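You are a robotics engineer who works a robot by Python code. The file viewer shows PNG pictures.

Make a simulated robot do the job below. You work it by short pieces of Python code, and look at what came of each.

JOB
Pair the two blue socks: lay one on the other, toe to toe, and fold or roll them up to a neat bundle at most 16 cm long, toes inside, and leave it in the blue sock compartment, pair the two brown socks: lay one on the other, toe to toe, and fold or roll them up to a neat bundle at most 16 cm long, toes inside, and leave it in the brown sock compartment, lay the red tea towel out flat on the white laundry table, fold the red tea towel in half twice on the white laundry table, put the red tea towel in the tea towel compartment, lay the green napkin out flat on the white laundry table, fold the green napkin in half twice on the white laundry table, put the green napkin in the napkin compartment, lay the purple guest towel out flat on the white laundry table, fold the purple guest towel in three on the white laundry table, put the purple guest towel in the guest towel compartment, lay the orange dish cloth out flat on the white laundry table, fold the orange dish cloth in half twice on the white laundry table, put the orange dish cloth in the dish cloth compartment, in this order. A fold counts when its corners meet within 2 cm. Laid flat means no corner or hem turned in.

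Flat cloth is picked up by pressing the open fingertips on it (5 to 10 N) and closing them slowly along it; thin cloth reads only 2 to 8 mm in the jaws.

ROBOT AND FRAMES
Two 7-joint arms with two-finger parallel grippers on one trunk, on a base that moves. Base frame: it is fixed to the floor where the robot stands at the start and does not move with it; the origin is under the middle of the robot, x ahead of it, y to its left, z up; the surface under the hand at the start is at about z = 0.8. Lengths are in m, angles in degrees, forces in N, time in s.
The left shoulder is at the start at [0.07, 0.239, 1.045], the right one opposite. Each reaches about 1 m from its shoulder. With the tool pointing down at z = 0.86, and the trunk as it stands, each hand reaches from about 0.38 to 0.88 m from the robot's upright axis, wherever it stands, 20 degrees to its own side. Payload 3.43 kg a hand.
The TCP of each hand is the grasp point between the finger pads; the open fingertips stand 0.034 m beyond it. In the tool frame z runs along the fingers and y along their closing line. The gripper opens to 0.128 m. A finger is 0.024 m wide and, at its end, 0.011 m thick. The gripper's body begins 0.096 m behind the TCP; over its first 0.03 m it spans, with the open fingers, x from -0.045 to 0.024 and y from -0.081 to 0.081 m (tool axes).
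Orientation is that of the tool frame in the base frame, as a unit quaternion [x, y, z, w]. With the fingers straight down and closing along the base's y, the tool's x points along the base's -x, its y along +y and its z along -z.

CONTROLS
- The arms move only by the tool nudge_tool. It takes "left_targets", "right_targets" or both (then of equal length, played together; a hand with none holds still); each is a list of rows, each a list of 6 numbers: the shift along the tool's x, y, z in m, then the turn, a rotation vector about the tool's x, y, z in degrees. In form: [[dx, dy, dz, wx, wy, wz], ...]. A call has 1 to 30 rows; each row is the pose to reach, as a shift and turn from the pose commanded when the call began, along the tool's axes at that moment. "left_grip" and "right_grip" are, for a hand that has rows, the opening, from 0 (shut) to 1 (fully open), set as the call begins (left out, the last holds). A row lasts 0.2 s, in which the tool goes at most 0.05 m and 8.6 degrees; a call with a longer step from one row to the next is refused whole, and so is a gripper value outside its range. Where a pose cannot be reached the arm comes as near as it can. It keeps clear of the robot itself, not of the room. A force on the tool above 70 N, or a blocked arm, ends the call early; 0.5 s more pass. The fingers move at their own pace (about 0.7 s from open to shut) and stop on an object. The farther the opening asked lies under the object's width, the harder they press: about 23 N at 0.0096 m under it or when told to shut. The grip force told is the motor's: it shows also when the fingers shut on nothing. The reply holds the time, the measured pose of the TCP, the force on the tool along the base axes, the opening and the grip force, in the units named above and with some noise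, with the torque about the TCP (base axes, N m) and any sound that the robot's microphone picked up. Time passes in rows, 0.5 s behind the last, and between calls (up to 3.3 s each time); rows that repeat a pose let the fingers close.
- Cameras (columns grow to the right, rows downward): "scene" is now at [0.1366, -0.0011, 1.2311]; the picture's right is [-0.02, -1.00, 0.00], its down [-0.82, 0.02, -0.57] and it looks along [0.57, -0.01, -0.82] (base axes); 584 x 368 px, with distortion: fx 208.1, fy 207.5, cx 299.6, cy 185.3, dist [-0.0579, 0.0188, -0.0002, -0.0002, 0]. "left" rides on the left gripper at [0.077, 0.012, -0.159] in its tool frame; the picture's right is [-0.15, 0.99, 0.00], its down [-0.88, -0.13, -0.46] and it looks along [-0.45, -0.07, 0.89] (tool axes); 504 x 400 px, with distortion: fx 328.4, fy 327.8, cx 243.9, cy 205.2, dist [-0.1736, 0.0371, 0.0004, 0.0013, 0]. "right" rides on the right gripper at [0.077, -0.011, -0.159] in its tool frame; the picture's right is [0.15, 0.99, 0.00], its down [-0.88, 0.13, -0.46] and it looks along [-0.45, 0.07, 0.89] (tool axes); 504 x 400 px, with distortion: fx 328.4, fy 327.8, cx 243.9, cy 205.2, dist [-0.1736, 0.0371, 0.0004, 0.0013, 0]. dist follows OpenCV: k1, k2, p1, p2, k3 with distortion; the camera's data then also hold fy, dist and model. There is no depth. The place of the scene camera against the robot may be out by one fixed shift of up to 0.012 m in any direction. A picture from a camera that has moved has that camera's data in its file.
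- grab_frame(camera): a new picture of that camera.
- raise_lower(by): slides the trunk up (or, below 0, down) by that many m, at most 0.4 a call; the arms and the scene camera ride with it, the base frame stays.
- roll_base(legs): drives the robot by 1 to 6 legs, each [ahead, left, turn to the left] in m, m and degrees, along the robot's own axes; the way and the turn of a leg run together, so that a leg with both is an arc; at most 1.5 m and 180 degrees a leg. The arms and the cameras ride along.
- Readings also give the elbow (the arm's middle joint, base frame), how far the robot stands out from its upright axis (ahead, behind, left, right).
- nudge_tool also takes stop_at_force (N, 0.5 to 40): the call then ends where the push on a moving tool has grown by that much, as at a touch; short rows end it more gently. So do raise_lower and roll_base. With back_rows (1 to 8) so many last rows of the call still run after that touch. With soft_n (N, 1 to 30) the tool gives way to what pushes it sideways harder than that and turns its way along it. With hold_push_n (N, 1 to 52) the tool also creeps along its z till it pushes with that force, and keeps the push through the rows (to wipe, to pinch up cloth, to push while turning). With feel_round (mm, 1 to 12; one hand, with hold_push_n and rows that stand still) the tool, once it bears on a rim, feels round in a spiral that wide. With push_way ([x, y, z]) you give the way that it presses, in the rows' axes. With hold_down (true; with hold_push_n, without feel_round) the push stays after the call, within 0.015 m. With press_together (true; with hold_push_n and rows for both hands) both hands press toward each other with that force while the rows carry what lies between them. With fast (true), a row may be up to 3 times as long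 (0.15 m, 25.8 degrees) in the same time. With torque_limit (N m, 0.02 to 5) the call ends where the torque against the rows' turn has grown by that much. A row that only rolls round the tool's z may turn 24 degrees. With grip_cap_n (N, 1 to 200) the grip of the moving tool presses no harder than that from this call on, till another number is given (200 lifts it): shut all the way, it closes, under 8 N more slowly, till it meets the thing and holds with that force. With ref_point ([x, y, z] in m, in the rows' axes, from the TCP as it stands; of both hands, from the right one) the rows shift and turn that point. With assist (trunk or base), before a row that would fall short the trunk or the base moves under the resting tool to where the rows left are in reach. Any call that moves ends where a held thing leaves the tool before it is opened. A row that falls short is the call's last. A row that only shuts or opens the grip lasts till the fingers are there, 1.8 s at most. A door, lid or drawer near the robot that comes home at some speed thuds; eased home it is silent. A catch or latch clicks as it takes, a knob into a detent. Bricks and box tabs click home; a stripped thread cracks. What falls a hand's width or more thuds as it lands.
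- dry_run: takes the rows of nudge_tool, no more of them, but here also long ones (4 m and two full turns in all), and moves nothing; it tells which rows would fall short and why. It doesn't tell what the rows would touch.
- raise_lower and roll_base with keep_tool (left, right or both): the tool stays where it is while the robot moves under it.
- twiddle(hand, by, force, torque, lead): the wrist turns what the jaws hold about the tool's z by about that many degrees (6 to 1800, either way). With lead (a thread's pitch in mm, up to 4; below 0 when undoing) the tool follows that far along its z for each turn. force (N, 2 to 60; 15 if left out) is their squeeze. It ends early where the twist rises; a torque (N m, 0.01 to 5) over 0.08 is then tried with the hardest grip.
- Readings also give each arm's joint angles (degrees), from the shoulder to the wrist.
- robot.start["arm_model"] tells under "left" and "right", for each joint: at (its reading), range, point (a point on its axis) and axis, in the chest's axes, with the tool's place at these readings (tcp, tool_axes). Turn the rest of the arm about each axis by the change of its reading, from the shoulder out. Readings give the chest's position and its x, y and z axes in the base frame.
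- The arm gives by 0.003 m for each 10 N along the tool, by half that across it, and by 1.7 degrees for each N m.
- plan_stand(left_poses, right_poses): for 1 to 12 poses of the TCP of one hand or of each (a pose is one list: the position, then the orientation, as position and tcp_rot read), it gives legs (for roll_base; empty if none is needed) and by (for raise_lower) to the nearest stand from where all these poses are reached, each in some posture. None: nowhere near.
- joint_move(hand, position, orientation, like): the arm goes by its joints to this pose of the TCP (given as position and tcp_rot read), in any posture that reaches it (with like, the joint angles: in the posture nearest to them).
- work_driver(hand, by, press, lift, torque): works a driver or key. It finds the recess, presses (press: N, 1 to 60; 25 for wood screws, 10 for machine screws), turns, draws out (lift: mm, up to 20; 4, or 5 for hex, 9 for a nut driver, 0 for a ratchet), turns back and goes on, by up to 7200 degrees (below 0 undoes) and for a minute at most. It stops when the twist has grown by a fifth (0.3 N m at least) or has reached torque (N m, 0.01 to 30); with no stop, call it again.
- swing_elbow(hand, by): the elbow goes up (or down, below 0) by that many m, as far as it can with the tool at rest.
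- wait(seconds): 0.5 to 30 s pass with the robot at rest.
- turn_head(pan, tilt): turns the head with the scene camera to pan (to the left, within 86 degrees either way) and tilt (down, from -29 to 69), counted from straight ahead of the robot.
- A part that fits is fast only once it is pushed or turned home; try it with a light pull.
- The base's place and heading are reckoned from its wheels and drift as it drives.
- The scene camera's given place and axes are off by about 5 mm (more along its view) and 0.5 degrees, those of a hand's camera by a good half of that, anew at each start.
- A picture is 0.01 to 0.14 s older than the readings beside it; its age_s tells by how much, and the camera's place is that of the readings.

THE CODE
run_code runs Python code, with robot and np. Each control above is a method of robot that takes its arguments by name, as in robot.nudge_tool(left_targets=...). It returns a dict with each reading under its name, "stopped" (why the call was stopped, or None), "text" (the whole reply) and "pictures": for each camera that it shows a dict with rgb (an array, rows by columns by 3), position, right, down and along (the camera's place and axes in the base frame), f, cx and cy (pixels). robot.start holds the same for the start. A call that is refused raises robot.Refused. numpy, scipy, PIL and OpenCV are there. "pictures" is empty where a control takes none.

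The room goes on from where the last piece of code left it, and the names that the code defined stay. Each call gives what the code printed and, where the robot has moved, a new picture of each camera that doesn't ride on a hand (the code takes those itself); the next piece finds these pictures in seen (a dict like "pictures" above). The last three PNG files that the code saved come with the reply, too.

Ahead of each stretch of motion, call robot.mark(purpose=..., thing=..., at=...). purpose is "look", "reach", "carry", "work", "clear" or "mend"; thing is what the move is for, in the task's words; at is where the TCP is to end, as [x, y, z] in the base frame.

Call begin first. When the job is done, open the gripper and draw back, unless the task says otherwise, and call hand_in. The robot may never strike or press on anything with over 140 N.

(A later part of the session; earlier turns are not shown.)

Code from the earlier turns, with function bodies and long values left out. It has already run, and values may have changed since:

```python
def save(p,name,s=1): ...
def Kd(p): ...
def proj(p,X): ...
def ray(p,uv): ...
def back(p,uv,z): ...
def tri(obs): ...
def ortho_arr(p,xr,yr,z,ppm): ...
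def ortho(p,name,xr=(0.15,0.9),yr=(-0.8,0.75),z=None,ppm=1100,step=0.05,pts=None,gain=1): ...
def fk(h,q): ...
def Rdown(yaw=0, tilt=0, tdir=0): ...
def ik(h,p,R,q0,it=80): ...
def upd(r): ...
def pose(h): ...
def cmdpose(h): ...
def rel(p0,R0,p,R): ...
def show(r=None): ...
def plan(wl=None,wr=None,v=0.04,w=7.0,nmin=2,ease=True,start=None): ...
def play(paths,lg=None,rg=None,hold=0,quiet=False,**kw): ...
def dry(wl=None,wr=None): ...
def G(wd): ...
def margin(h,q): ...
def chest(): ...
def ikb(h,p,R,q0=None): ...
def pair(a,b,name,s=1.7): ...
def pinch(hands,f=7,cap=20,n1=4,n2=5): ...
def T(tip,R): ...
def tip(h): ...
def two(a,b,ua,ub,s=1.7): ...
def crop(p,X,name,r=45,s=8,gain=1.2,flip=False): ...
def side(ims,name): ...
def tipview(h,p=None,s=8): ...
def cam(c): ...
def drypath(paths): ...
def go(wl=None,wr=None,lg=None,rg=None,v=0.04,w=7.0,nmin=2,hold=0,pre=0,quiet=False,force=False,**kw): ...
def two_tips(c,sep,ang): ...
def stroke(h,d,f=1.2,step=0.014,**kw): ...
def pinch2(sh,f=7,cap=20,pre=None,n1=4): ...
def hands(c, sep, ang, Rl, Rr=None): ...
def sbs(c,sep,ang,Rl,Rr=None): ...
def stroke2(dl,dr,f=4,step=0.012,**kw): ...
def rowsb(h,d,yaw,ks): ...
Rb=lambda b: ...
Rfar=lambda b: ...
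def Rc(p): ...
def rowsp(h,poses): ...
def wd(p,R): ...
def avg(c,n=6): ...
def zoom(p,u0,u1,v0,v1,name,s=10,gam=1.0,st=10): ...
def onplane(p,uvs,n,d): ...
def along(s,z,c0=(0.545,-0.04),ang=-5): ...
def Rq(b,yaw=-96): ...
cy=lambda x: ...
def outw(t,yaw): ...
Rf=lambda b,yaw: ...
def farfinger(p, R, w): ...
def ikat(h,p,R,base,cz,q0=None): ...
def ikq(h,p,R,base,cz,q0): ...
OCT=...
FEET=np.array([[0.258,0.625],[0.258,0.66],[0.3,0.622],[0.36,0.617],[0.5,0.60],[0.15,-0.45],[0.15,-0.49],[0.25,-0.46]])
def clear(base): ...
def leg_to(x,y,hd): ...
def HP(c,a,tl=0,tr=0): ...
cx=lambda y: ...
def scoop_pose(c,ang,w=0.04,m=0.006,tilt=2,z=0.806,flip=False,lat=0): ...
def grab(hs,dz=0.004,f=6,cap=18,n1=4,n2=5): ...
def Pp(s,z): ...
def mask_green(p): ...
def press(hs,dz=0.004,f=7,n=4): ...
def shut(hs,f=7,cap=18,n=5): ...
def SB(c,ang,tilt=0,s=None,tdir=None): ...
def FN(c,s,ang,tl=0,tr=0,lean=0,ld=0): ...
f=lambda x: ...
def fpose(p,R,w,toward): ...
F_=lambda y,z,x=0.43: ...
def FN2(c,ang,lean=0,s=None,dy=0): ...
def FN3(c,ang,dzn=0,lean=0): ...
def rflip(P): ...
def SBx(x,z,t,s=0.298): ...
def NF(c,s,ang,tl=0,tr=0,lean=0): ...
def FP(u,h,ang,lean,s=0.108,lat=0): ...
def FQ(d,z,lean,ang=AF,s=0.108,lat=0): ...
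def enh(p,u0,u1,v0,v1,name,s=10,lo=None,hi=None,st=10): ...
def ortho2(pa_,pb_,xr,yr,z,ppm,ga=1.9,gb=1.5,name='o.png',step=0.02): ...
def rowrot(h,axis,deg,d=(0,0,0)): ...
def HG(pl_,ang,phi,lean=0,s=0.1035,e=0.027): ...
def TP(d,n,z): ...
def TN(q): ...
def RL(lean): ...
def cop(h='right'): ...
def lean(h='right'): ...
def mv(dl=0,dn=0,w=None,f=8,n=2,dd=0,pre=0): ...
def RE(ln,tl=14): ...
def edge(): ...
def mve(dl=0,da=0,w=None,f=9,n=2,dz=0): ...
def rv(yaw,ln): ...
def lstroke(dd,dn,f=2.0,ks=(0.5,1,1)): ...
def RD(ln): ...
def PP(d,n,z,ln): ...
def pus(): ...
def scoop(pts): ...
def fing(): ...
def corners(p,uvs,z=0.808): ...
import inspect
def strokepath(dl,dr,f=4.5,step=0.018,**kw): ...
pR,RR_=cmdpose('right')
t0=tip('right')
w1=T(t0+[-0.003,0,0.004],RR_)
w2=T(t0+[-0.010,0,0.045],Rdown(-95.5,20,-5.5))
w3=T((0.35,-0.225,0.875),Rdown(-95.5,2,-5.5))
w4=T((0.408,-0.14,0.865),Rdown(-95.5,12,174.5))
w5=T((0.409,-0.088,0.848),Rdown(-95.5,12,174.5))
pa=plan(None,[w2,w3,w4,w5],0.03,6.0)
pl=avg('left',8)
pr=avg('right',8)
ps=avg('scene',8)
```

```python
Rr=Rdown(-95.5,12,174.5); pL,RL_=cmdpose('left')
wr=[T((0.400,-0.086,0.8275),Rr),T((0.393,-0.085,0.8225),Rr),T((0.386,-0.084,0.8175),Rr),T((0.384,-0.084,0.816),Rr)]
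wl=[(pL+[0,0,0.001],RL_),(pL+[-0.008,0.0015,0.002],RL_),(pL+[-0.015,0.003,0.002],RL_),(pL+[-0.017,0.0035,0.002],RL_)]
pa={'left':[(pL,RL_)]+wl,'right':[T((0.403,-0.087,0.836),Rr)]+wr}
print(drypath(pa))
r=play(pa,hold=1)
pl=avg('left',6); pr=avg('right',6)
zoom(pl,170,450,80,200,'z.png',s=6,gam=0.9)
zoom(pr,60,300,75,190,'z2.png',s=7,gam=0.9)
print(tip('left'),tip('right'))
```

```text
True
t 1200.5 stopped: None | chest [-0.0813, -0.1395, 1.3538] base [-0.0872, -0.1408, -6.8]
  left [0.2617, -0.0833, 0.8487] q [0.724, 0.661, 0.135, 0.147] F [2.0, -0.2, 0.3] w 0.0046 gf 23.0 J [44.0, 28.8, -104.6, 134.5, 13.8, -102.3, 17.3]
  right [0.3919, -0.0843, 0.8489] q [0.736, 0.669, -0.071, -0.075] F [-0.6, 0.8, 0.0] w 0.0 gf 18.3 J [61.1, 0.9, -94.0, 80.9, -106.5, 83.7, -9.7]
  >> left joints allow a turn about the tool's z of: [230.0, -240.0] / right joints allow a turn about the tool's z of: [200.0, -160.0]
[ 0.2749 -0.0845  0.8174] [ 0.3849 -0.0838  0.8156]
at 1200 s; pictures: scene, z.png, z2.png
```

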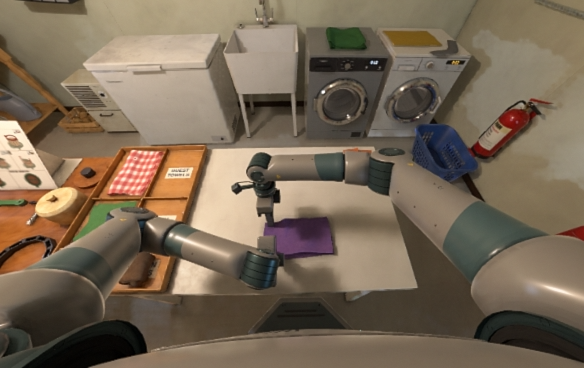

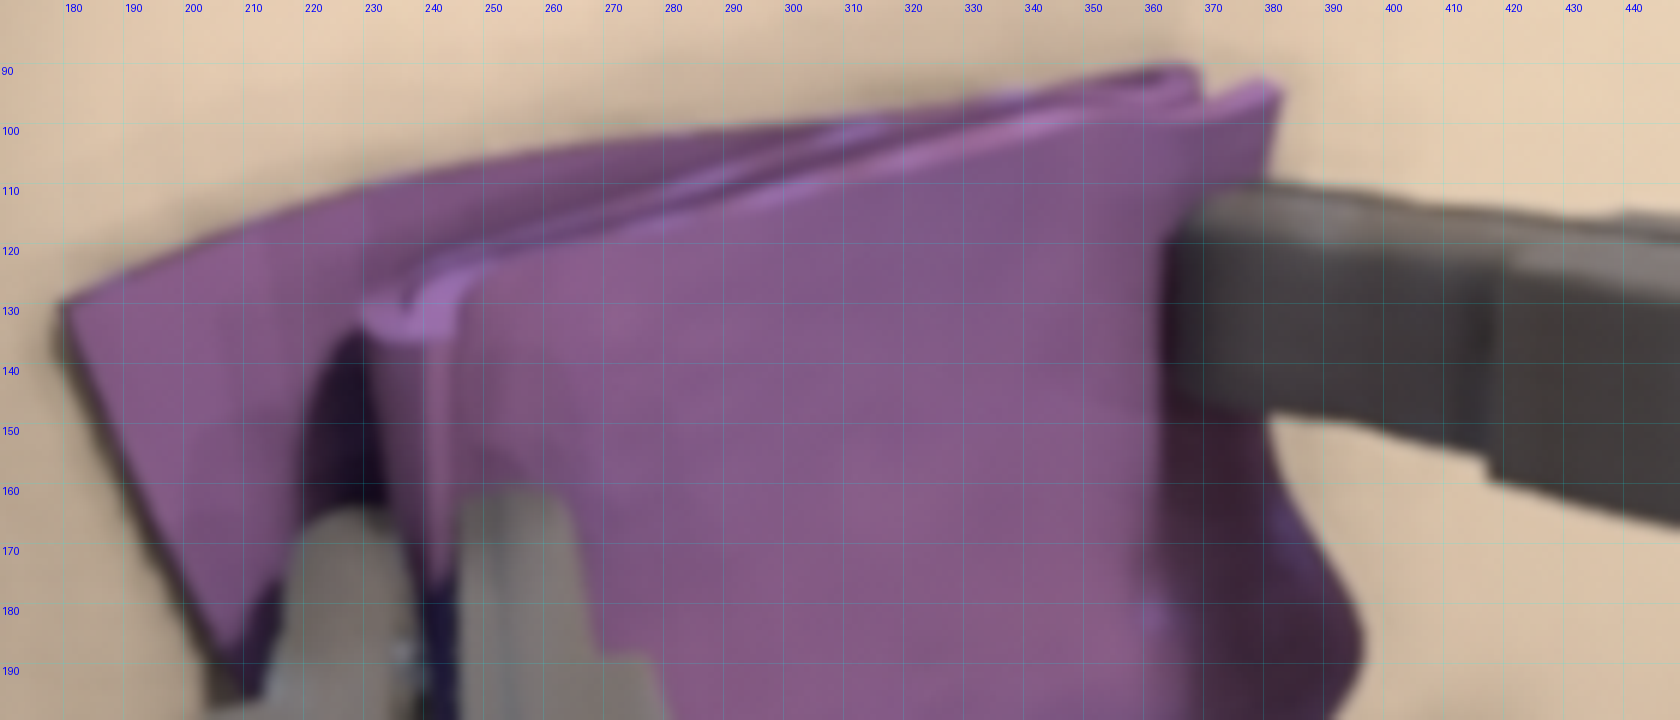

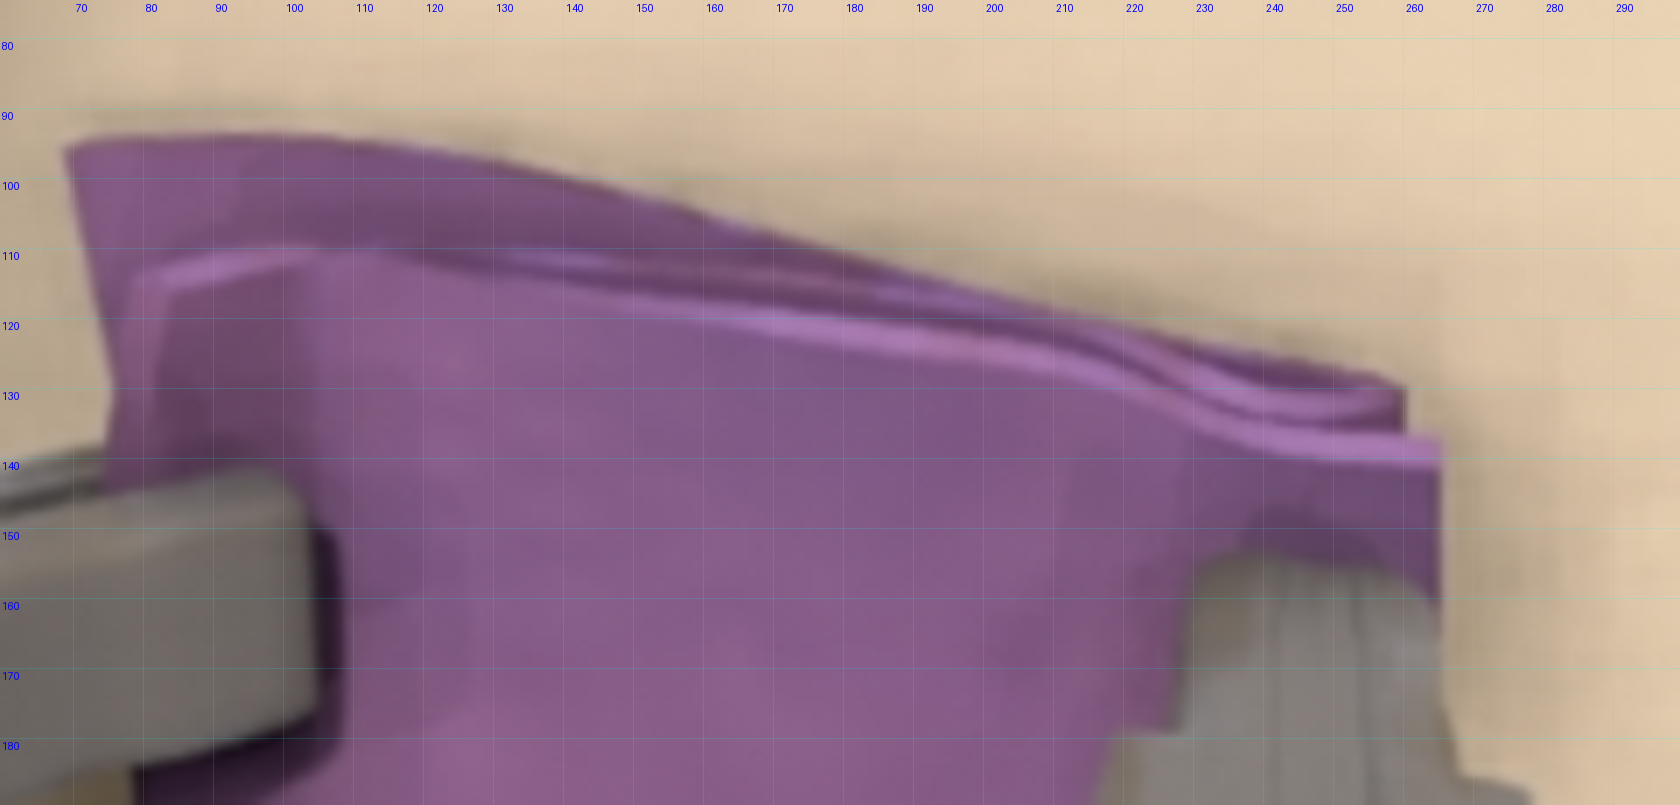

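```python
for n,a,b in [('top corner',(383,94),(265.5,139)),('lower crease end',(369.5,93),(260,131)),('bottom corner',(179.5,130),(69,95.5)),('top crease end',(240,135),(80,114))]:
    X,e=tri([(pl,a),(pr,b)]); print(n,X.round(4),e)
ps=avg('scene',8)
ortho(ps,'o.png',xr=(0.2,0.48),yr=(-0.36,0.0),z=0.81,ppm=3000,gain=1.4,step=0.02)
pair(pl,pr,'p.png')
```

```text
top corner [ 0.3967 -0.0601  0.8181] [0.0009, 0.0009]
lower crease end [ 0.3918 -0.0584  0.8092] [0.0003, 0.0003]
bottom corner [ 0.25   -0.0442  0.8043] [0.001, 0.001]
top crease end [ 0.278  -0.0521  0.8291] [0.0005, 0.0005]
at 1200 s; pictures: o.png, p.png
```

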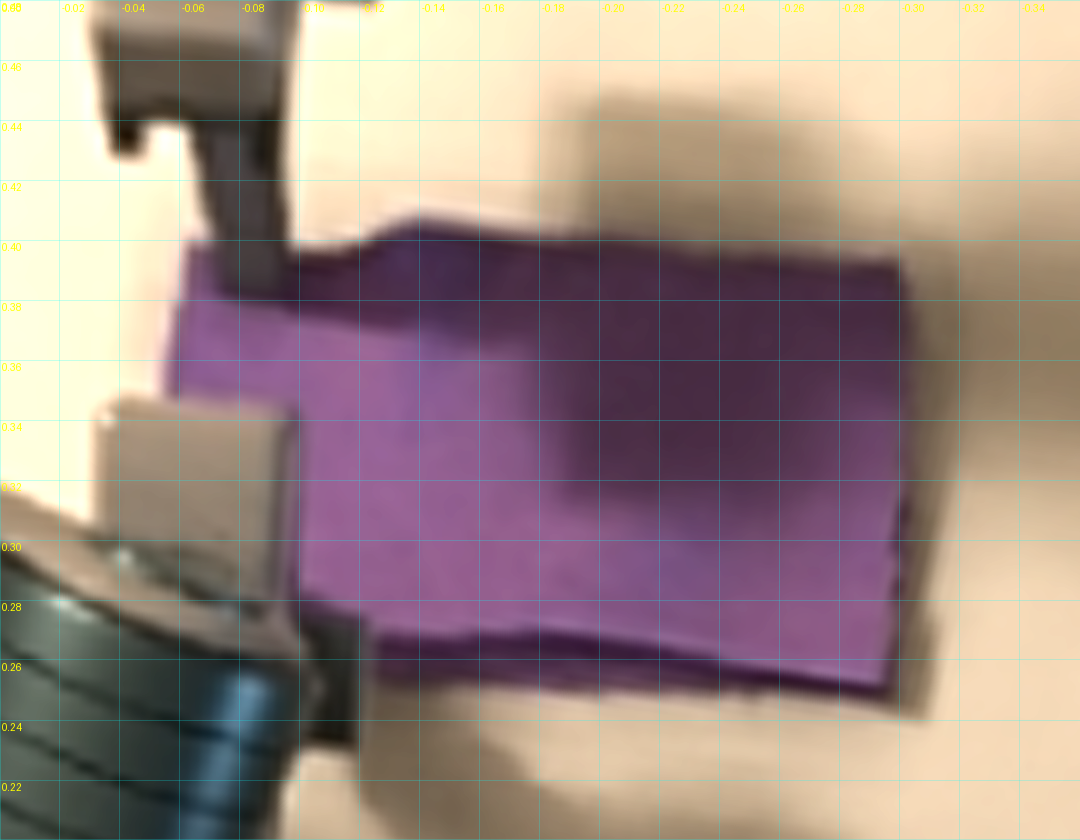

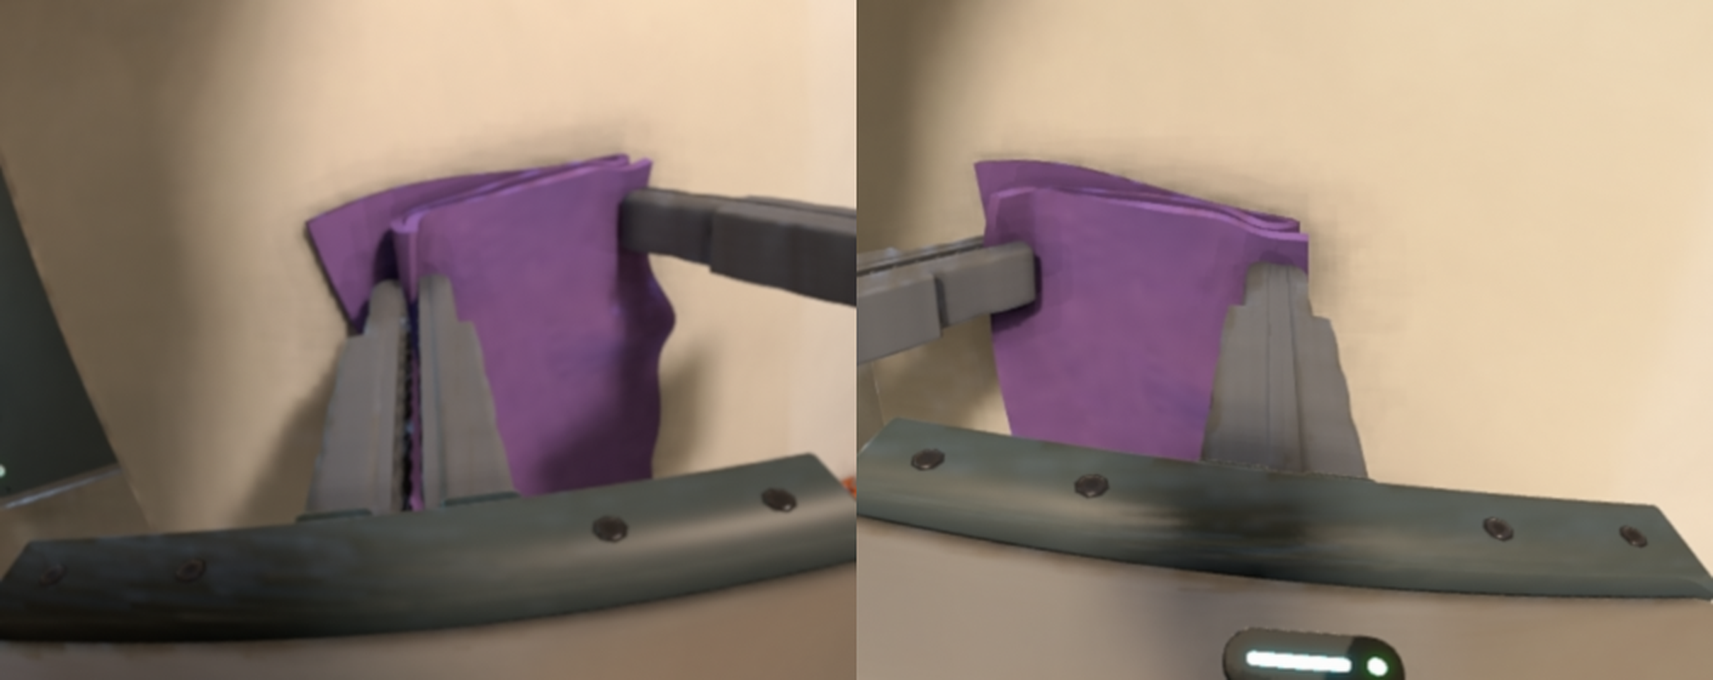

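```python
robot.mark(purpose='clear',thing='purple guest towel',at=[0.32,-0.085,0.93])
pL,RL_=cmdpose('left'); t0=tip('left')
r=go([T(t0+[-0.003,0,0.004],RL_)],None,lg=G(0.03),v=0.01,nmin=3,quiet=True)
tr=tip('right'); Rr=cmdpose('right')[1]
L,R=SB((0.322,-0.172,0.895),-3,0,0.176)
wl=[T(t0+[-0.010,0,0.04],Rdown(-95.5,21,-5.5)),T((0.27,-0.083,0.885),Rdown(-95,15,-5)),T((0.295,-0.083,0.895),Rdown(-94,6,-5)),L]
wr=[T(tr+[0.003,-0.005,0.04],Rr),T((0.385,-0.17,0.89),Rdown(-95,8,174.5)),T((0.345,-0.25,0.895),Rdown(-94,2,174.5)),R]
r=go(wl,wr,rg=G(0.06),v=0.03)
pl=avg('left',6); pr=avg('right',6); ps=avg('scene',8); pair(pl,pr,'p.png')
ortho2(pl,pr,(0.2,0.44),(-0.34,-0.02),0.812,2600,1.3,1.3)
```

```text
t 1204.3 stopped: None | chest [-0.0808, -0.1403, 1.3553] base [-0.0872, -0.1408, -6.8]
  left [0.3273, -0.0859, 0.9312] q [0.725, 0.689, 0.005, 0.0] F [0.3, -0.4, -0.5] w 0.0294 gf 0.0 J [57.3, 31.6, -86.4, 128.1, 59.1, -96.4, 7.7]
  right [0.3192, -0.2612, 0.9292] q [0.725, 0.688, -0.002, 0.0] F [0.2, -0.3, -0.1] w 0.0596 gf 0.1 J [65.7, 27.7, -95.4, 124.0, -117.2, 88.7, 3.9]
  >> left joints allow a turn about the tool's z of: [210.0, -180.0] / right joints allow a turn about the tool's z of: [180.0, -200.0]
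at 1204 s; pictures: scene, p.png, o.png
```

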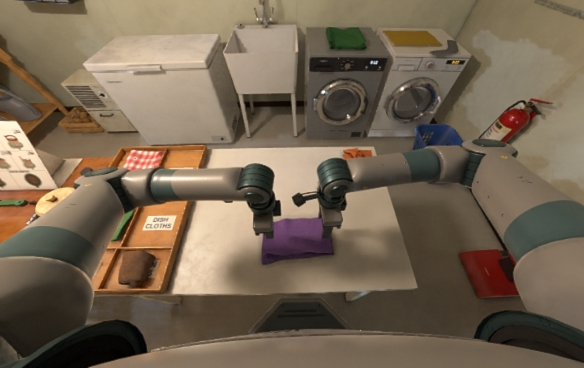

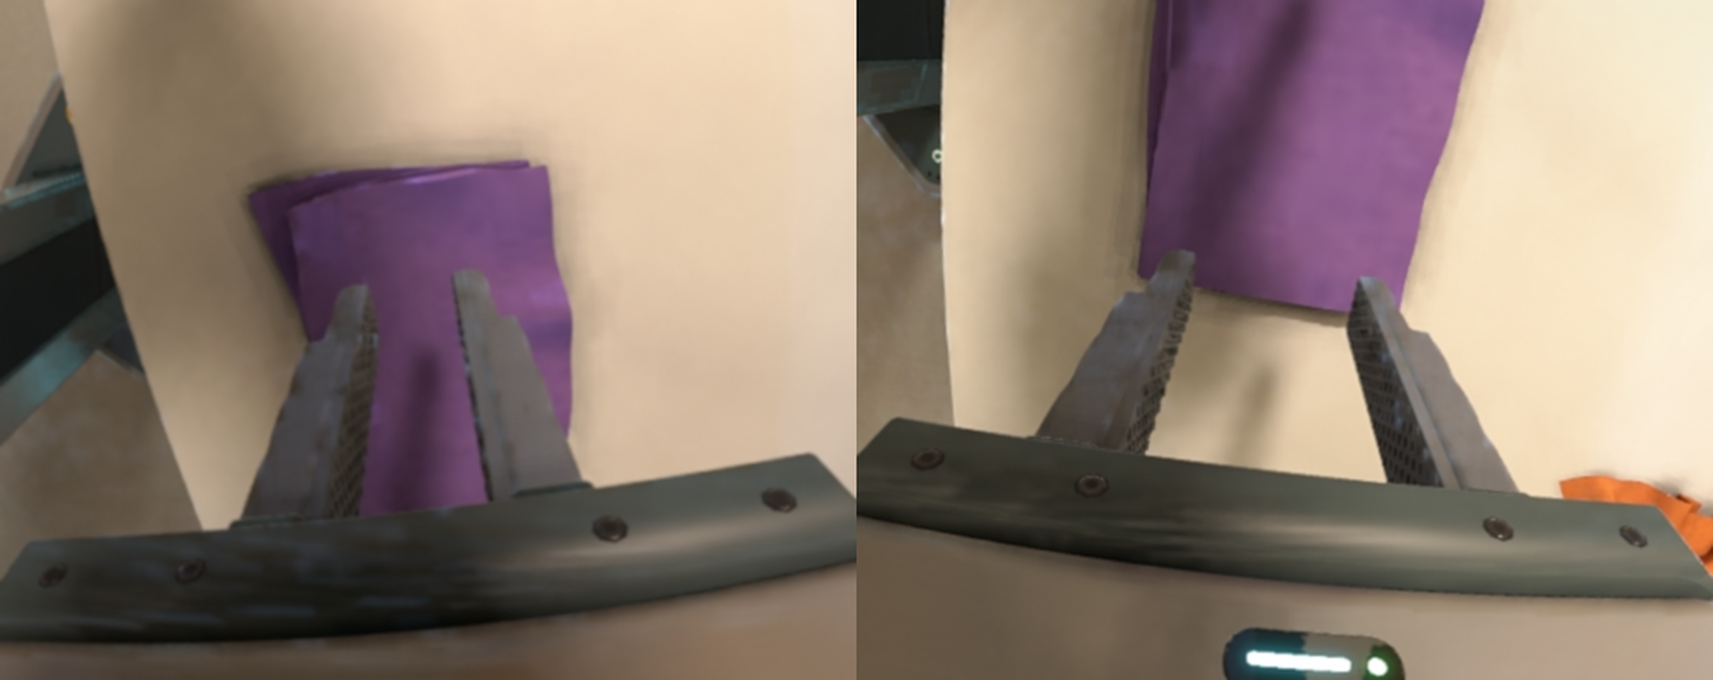

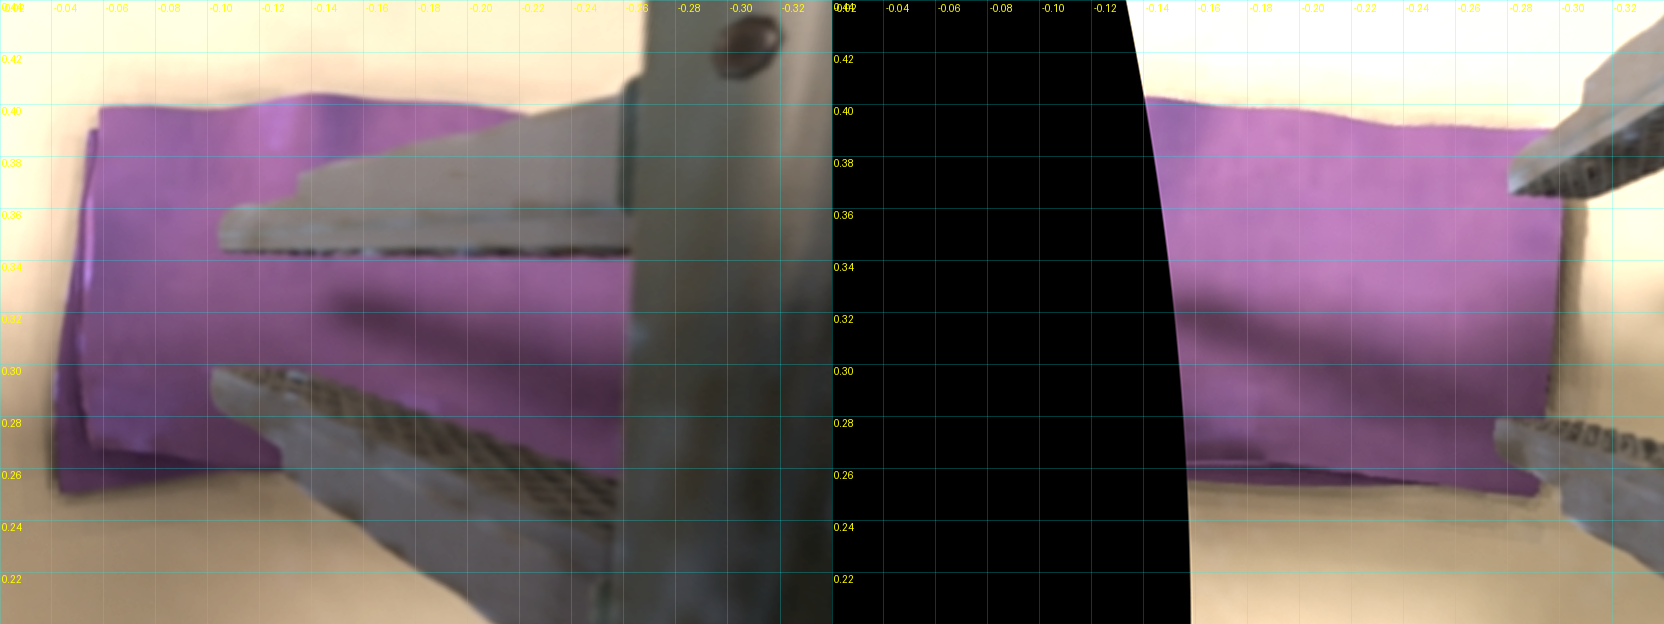

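```python
pl=avg('left',12)
zoom(pl,135,345,85,210,'z.png',s=8,gam=0.7)
enh(pl,135,345,85,210,'z2.png',s=8,lo=40,hi=135)
zoom(ps,255,345,210,270,'z3.png',s=14,gam=0.6)
```

```text
at 1204 s; pictures: z.png, z2.png, z3.png
```

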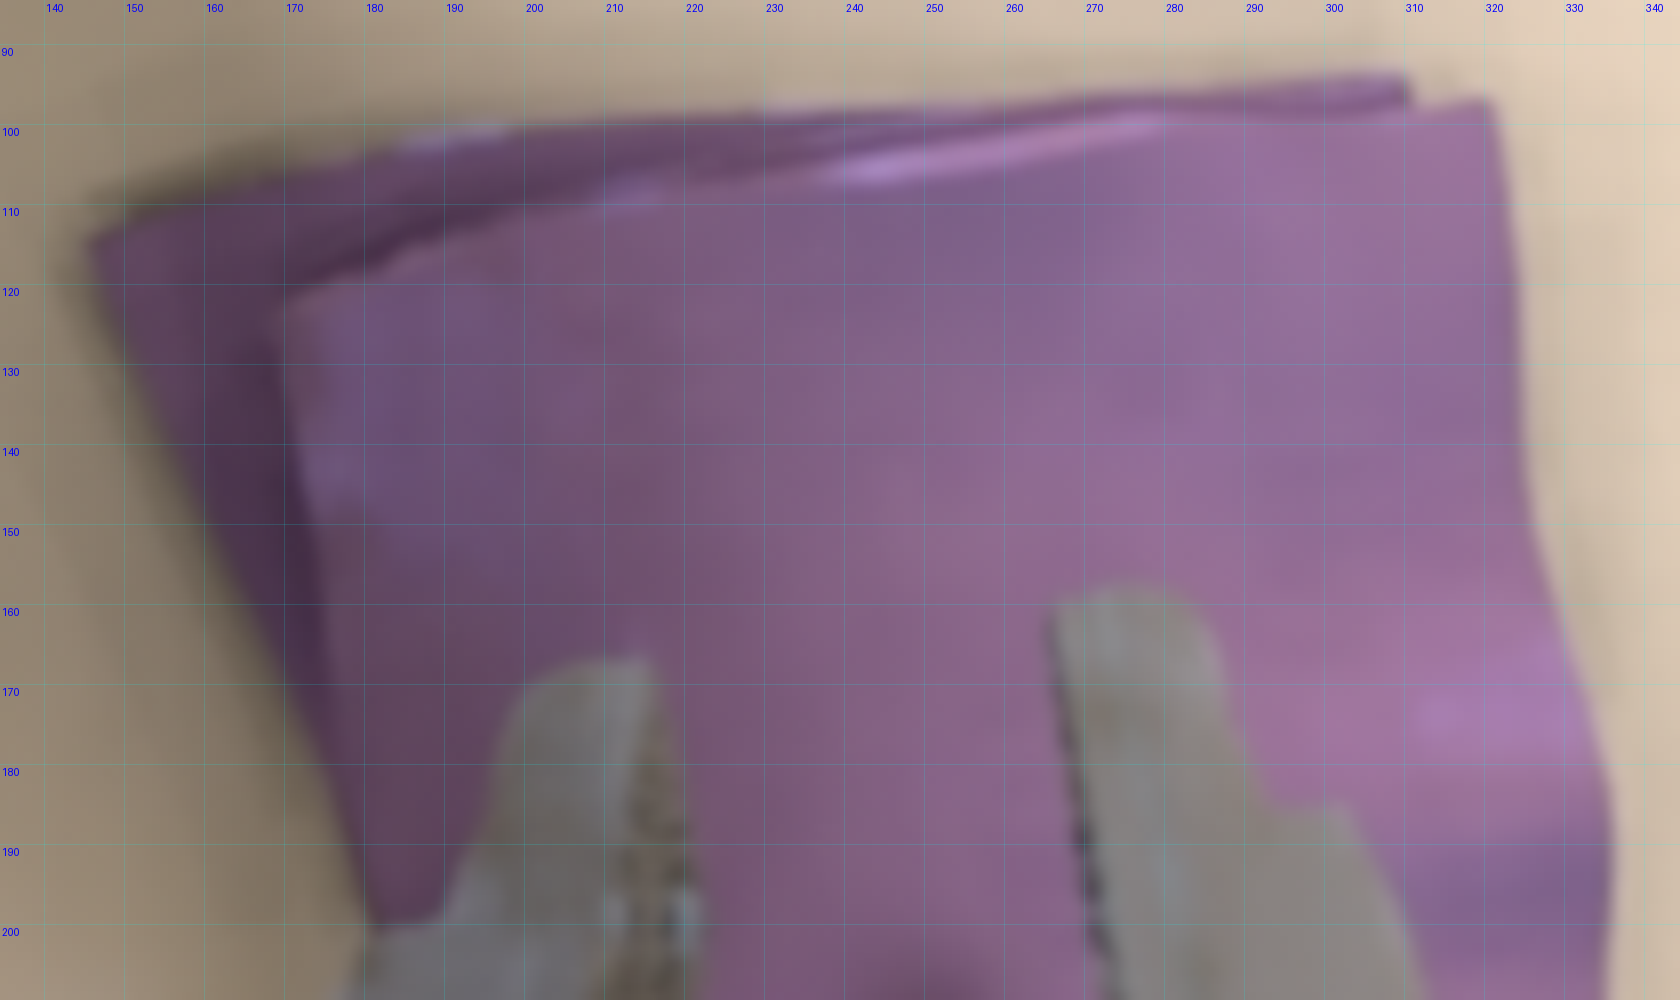

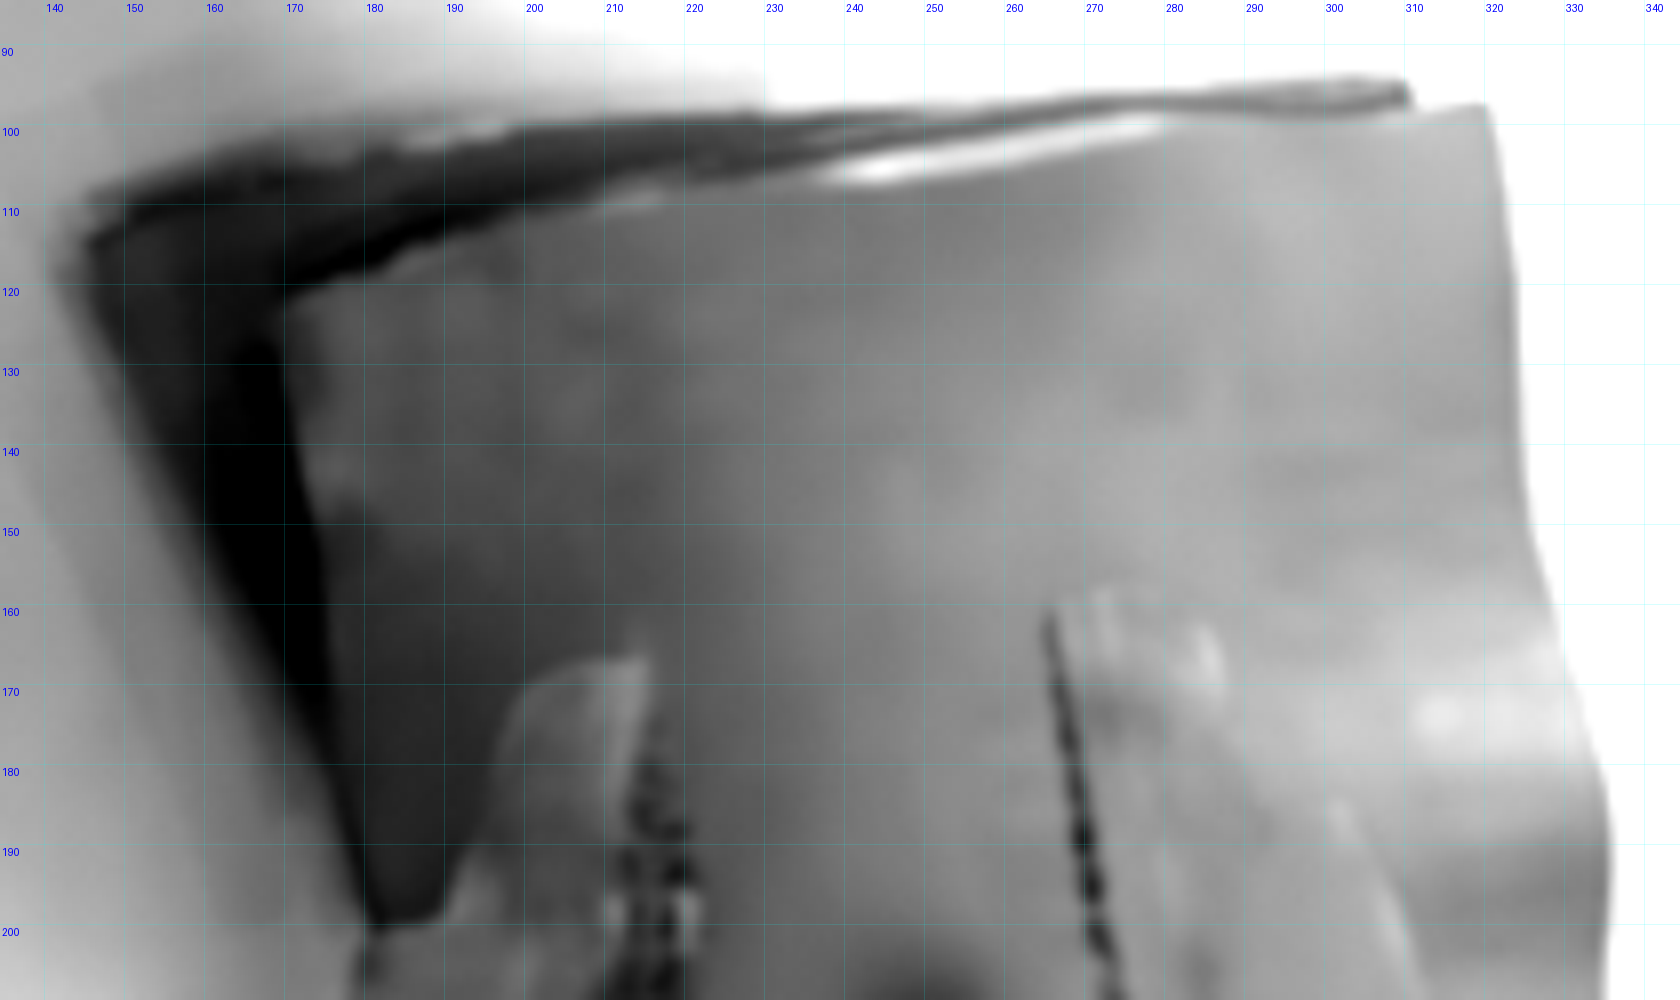

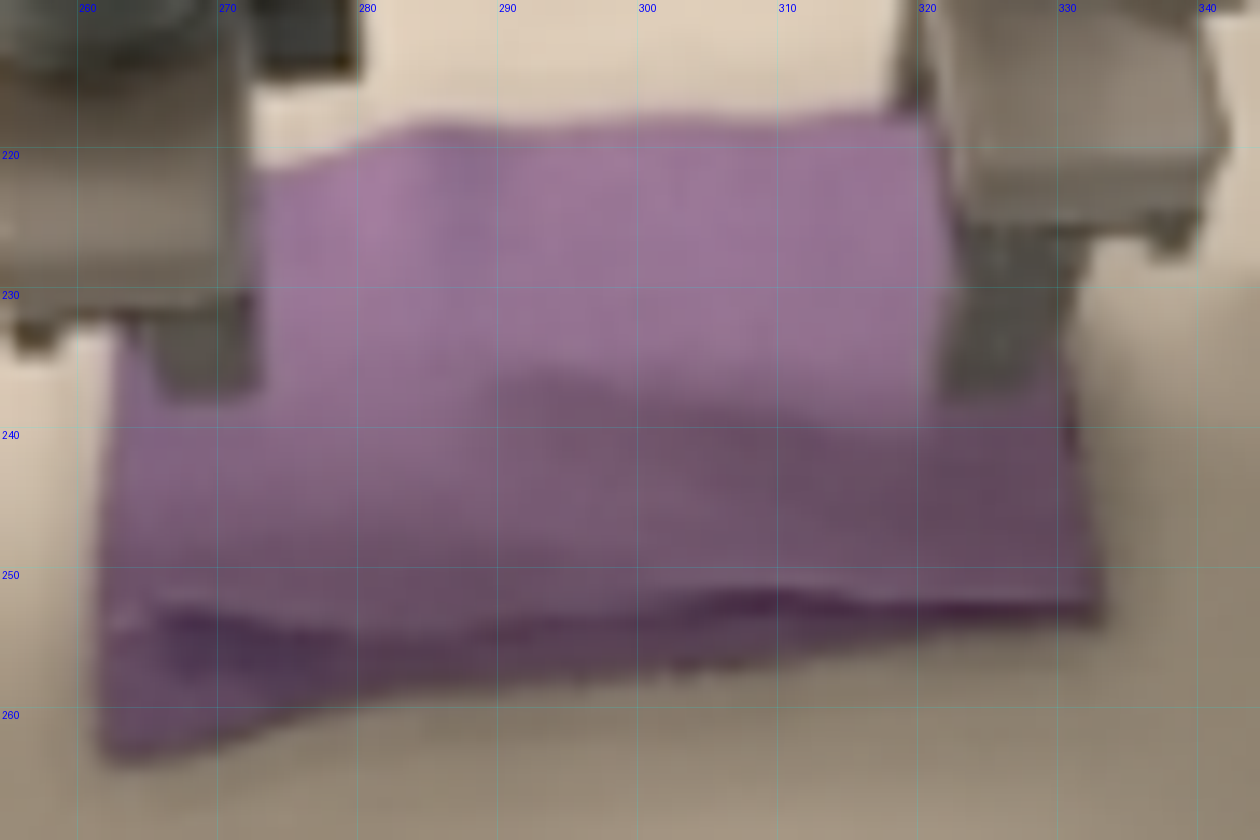

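```python
ps=avg('scene',12); pr=avg('right',8)
enh(ps,252,300,240,272,'z3.png',s=30,lo=55,hi=125,st=5)
print('bottom corner',back(pl,[(145.5,114.5)],0.804),back(ps,[(261.5,264)],0.804))
off=(back(pl,[(145.5,114.5)],0.804)-back(ps,[(261.5,264)],0.804))[0]; ps2=dict(ps); ps2['position']=np.array(ps['position'])+off
for uv in [(262.5,252),(262.5,253),(262.5,254.5)]: print(uv,tri([(ps2,uv),(pl,(169,122))]))
for z in (0.81,0.82,0.83): print(z,back(pl,[(169,122),(176,180),(321,97),(310,95)],z).round(4).tolist())
zoom(pr,150,350,0,200,'z2.png',s=5,gam=0.6)
```

```text
bottom corner [[ 0.2482 -0.0439  0.804 ]] [[ 0.2471 -0.045   0.804 ]]
(262.5, 252) (array([ 0.277 , -0.0518,  0.8393]), [0.0025, 0.0025])
(262.5, 253) (array([ 0.2755, -0.0517,  0.8347]), [0.0016, 0.0016])
(262.5, 254.5) (array([ 0.2731, -0.0517,  0.8277]), [0.0003, 0.0003])
0.81 [[0.2684, -0.0541, 0.81], [0.2596, -0.1073, 0.81], [0.3992, -0.0587, 0.81], [0.3902, -0.0555, 0.81]]
0.82 [[0.271, -0.0526, 0.82], [0.2625, -0.1039, 0.82], [0.3971, -0.057, 0.82], [0.3884, -0.0539, 0.82]]
0.83 [[0.2735, -0.051, 0.83], [0.2654, -0.1005, 0.83], [0.3951, -0.0553, 0.83], [0.3867, -0.0523, 0.83]]
at 1204 s; pictures: z3.png, z2.png
```

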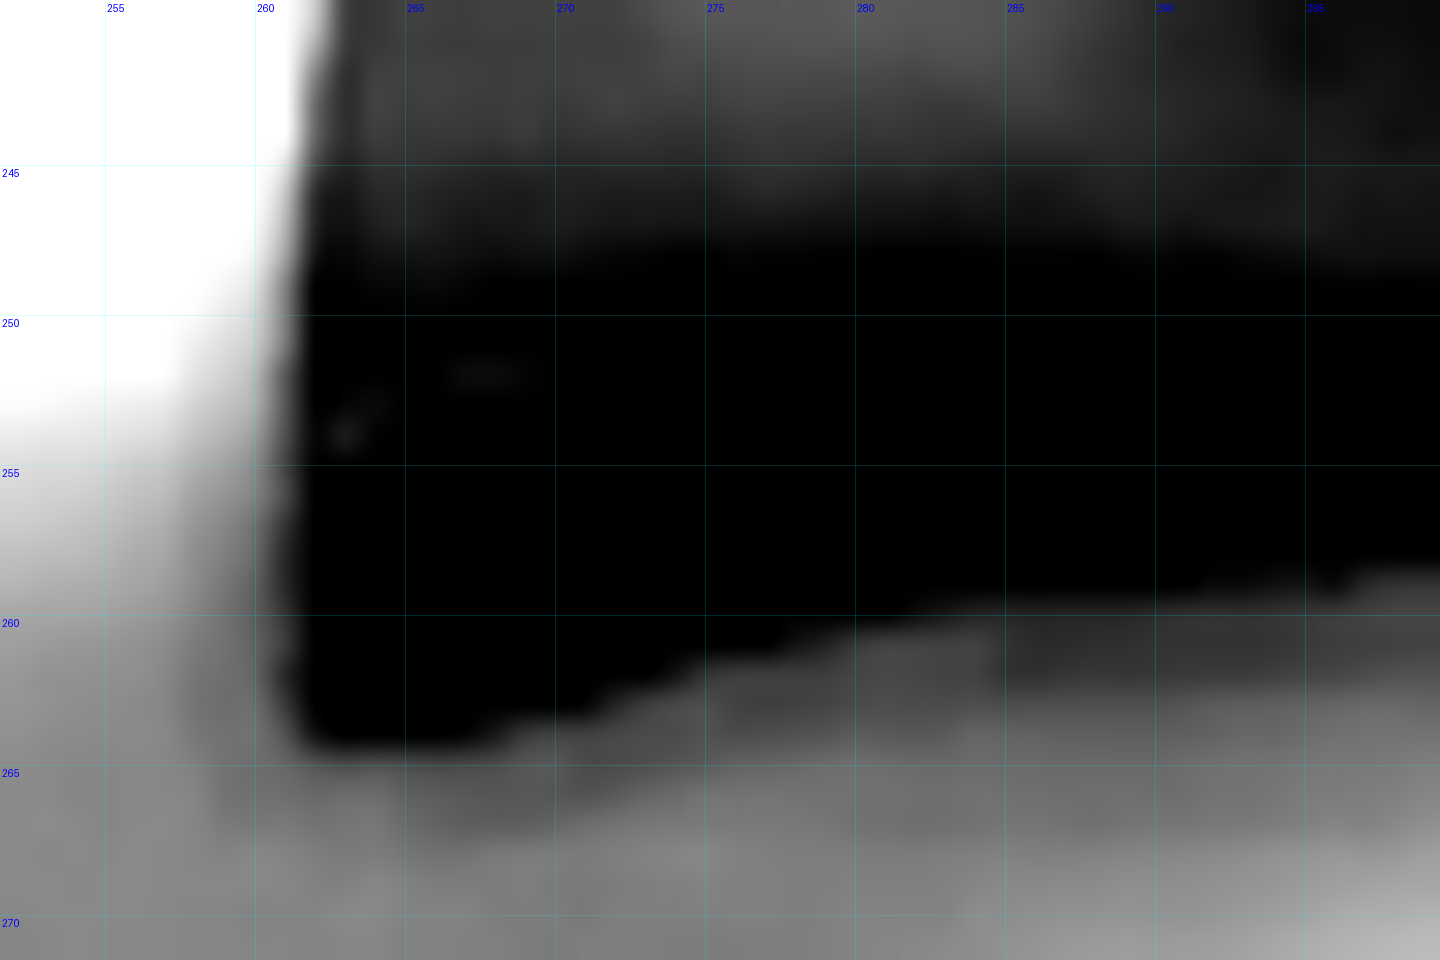

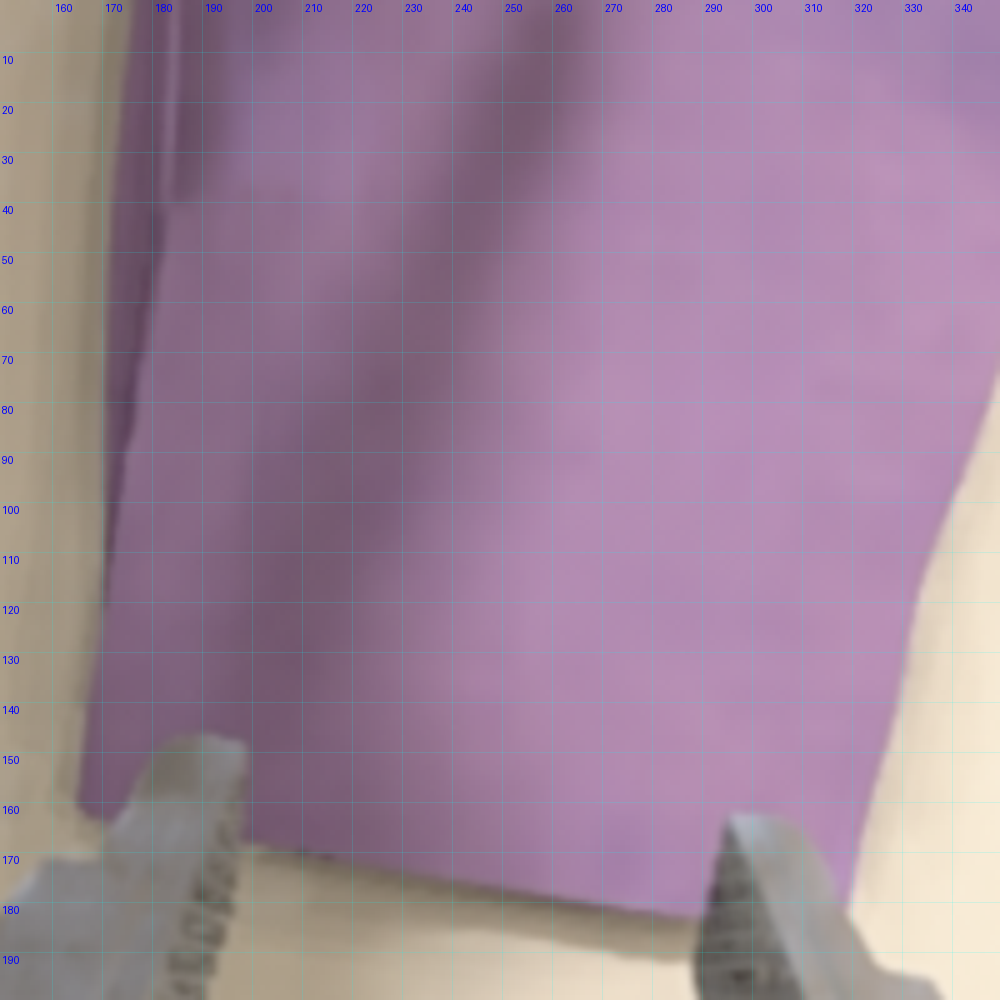

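```python
am=robot.start['arm_model']
import json
print(json.dumps(am,default=lambda o:np.asarray(o).tolist())[:3500])
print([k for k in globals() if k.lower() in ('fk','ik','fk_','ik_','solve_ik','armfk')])
print(OCT,FEET)
```

```text
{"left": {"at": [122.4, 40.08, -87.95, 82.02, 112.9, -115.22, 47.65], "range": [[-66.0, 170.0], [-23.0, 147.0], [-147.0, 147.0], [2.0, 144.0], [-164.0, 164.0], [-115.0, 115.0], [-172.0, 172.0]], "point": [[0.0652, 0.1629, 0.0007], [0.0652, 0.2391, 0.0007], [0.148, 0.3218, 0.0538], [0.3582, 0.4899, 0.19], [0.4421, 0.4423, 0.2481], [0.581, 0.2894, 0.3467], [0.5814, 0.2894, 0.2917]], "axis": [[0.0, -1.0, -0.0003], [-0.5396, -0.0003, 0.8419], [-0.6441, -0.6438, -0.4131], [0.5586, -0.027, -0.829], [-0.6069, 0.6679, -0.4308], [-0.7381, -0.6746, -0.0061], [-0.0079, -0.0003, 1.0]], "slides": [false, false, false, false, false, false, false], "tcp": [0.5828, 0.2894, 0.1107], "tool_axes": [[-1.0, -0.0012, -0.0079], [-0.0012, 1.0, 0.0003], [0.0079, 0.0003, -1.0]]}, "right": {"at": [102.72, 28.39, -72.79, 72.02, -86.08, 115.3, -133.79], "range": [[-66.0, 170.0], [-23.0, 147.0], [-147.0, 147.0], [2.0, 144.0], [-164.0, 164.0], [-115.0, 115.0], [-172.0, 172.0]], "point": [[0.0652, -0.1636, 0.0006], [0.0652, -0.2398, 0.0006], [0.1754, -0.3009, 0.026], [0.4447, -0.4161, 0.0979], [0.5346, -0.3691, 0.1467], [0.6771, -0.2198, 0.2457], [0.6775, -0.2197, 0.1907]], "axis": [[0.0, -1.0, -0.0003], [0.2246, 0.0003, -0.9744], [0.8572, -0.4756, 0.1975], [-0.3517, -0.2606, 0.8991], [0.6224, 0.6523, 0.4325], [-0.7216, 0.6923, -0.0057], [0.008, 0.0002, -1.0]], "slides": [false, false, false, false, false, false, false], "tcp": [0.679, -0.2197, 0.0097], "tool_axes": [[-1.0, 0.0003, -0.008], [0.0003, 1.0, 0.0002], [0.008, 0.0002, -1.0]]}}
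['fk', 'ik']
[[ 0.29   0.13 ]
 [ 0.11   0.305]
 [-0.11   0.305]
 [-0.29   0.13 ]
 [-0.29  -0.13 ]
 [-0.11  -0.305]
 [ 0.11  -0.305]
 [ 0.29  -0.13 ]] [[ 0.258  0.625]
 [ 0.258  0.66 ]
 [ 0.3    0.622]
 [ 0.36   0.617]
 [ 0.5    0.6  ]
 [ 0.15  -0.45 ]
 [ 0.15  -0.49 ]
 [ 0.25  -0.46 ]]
at 1204 s; pictures: none, as the robot has not moved
```

```python
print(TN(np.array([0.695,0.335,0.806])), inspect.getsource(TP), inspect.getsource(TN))
ps=avg('scene',10)
ortho(ps,'o.png',xr=(0.3,0.95),yr=(0.15,0.75),z=0.83,ppm=1500,gain=1.1)
```

```text
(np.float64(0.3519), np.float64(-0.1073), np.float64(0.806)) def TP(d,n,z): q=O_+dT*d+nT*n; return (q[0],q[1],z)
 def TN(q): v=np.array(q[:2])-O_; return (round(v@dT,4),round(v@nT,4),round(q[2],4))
at 1204 s; pictures: o.png
```

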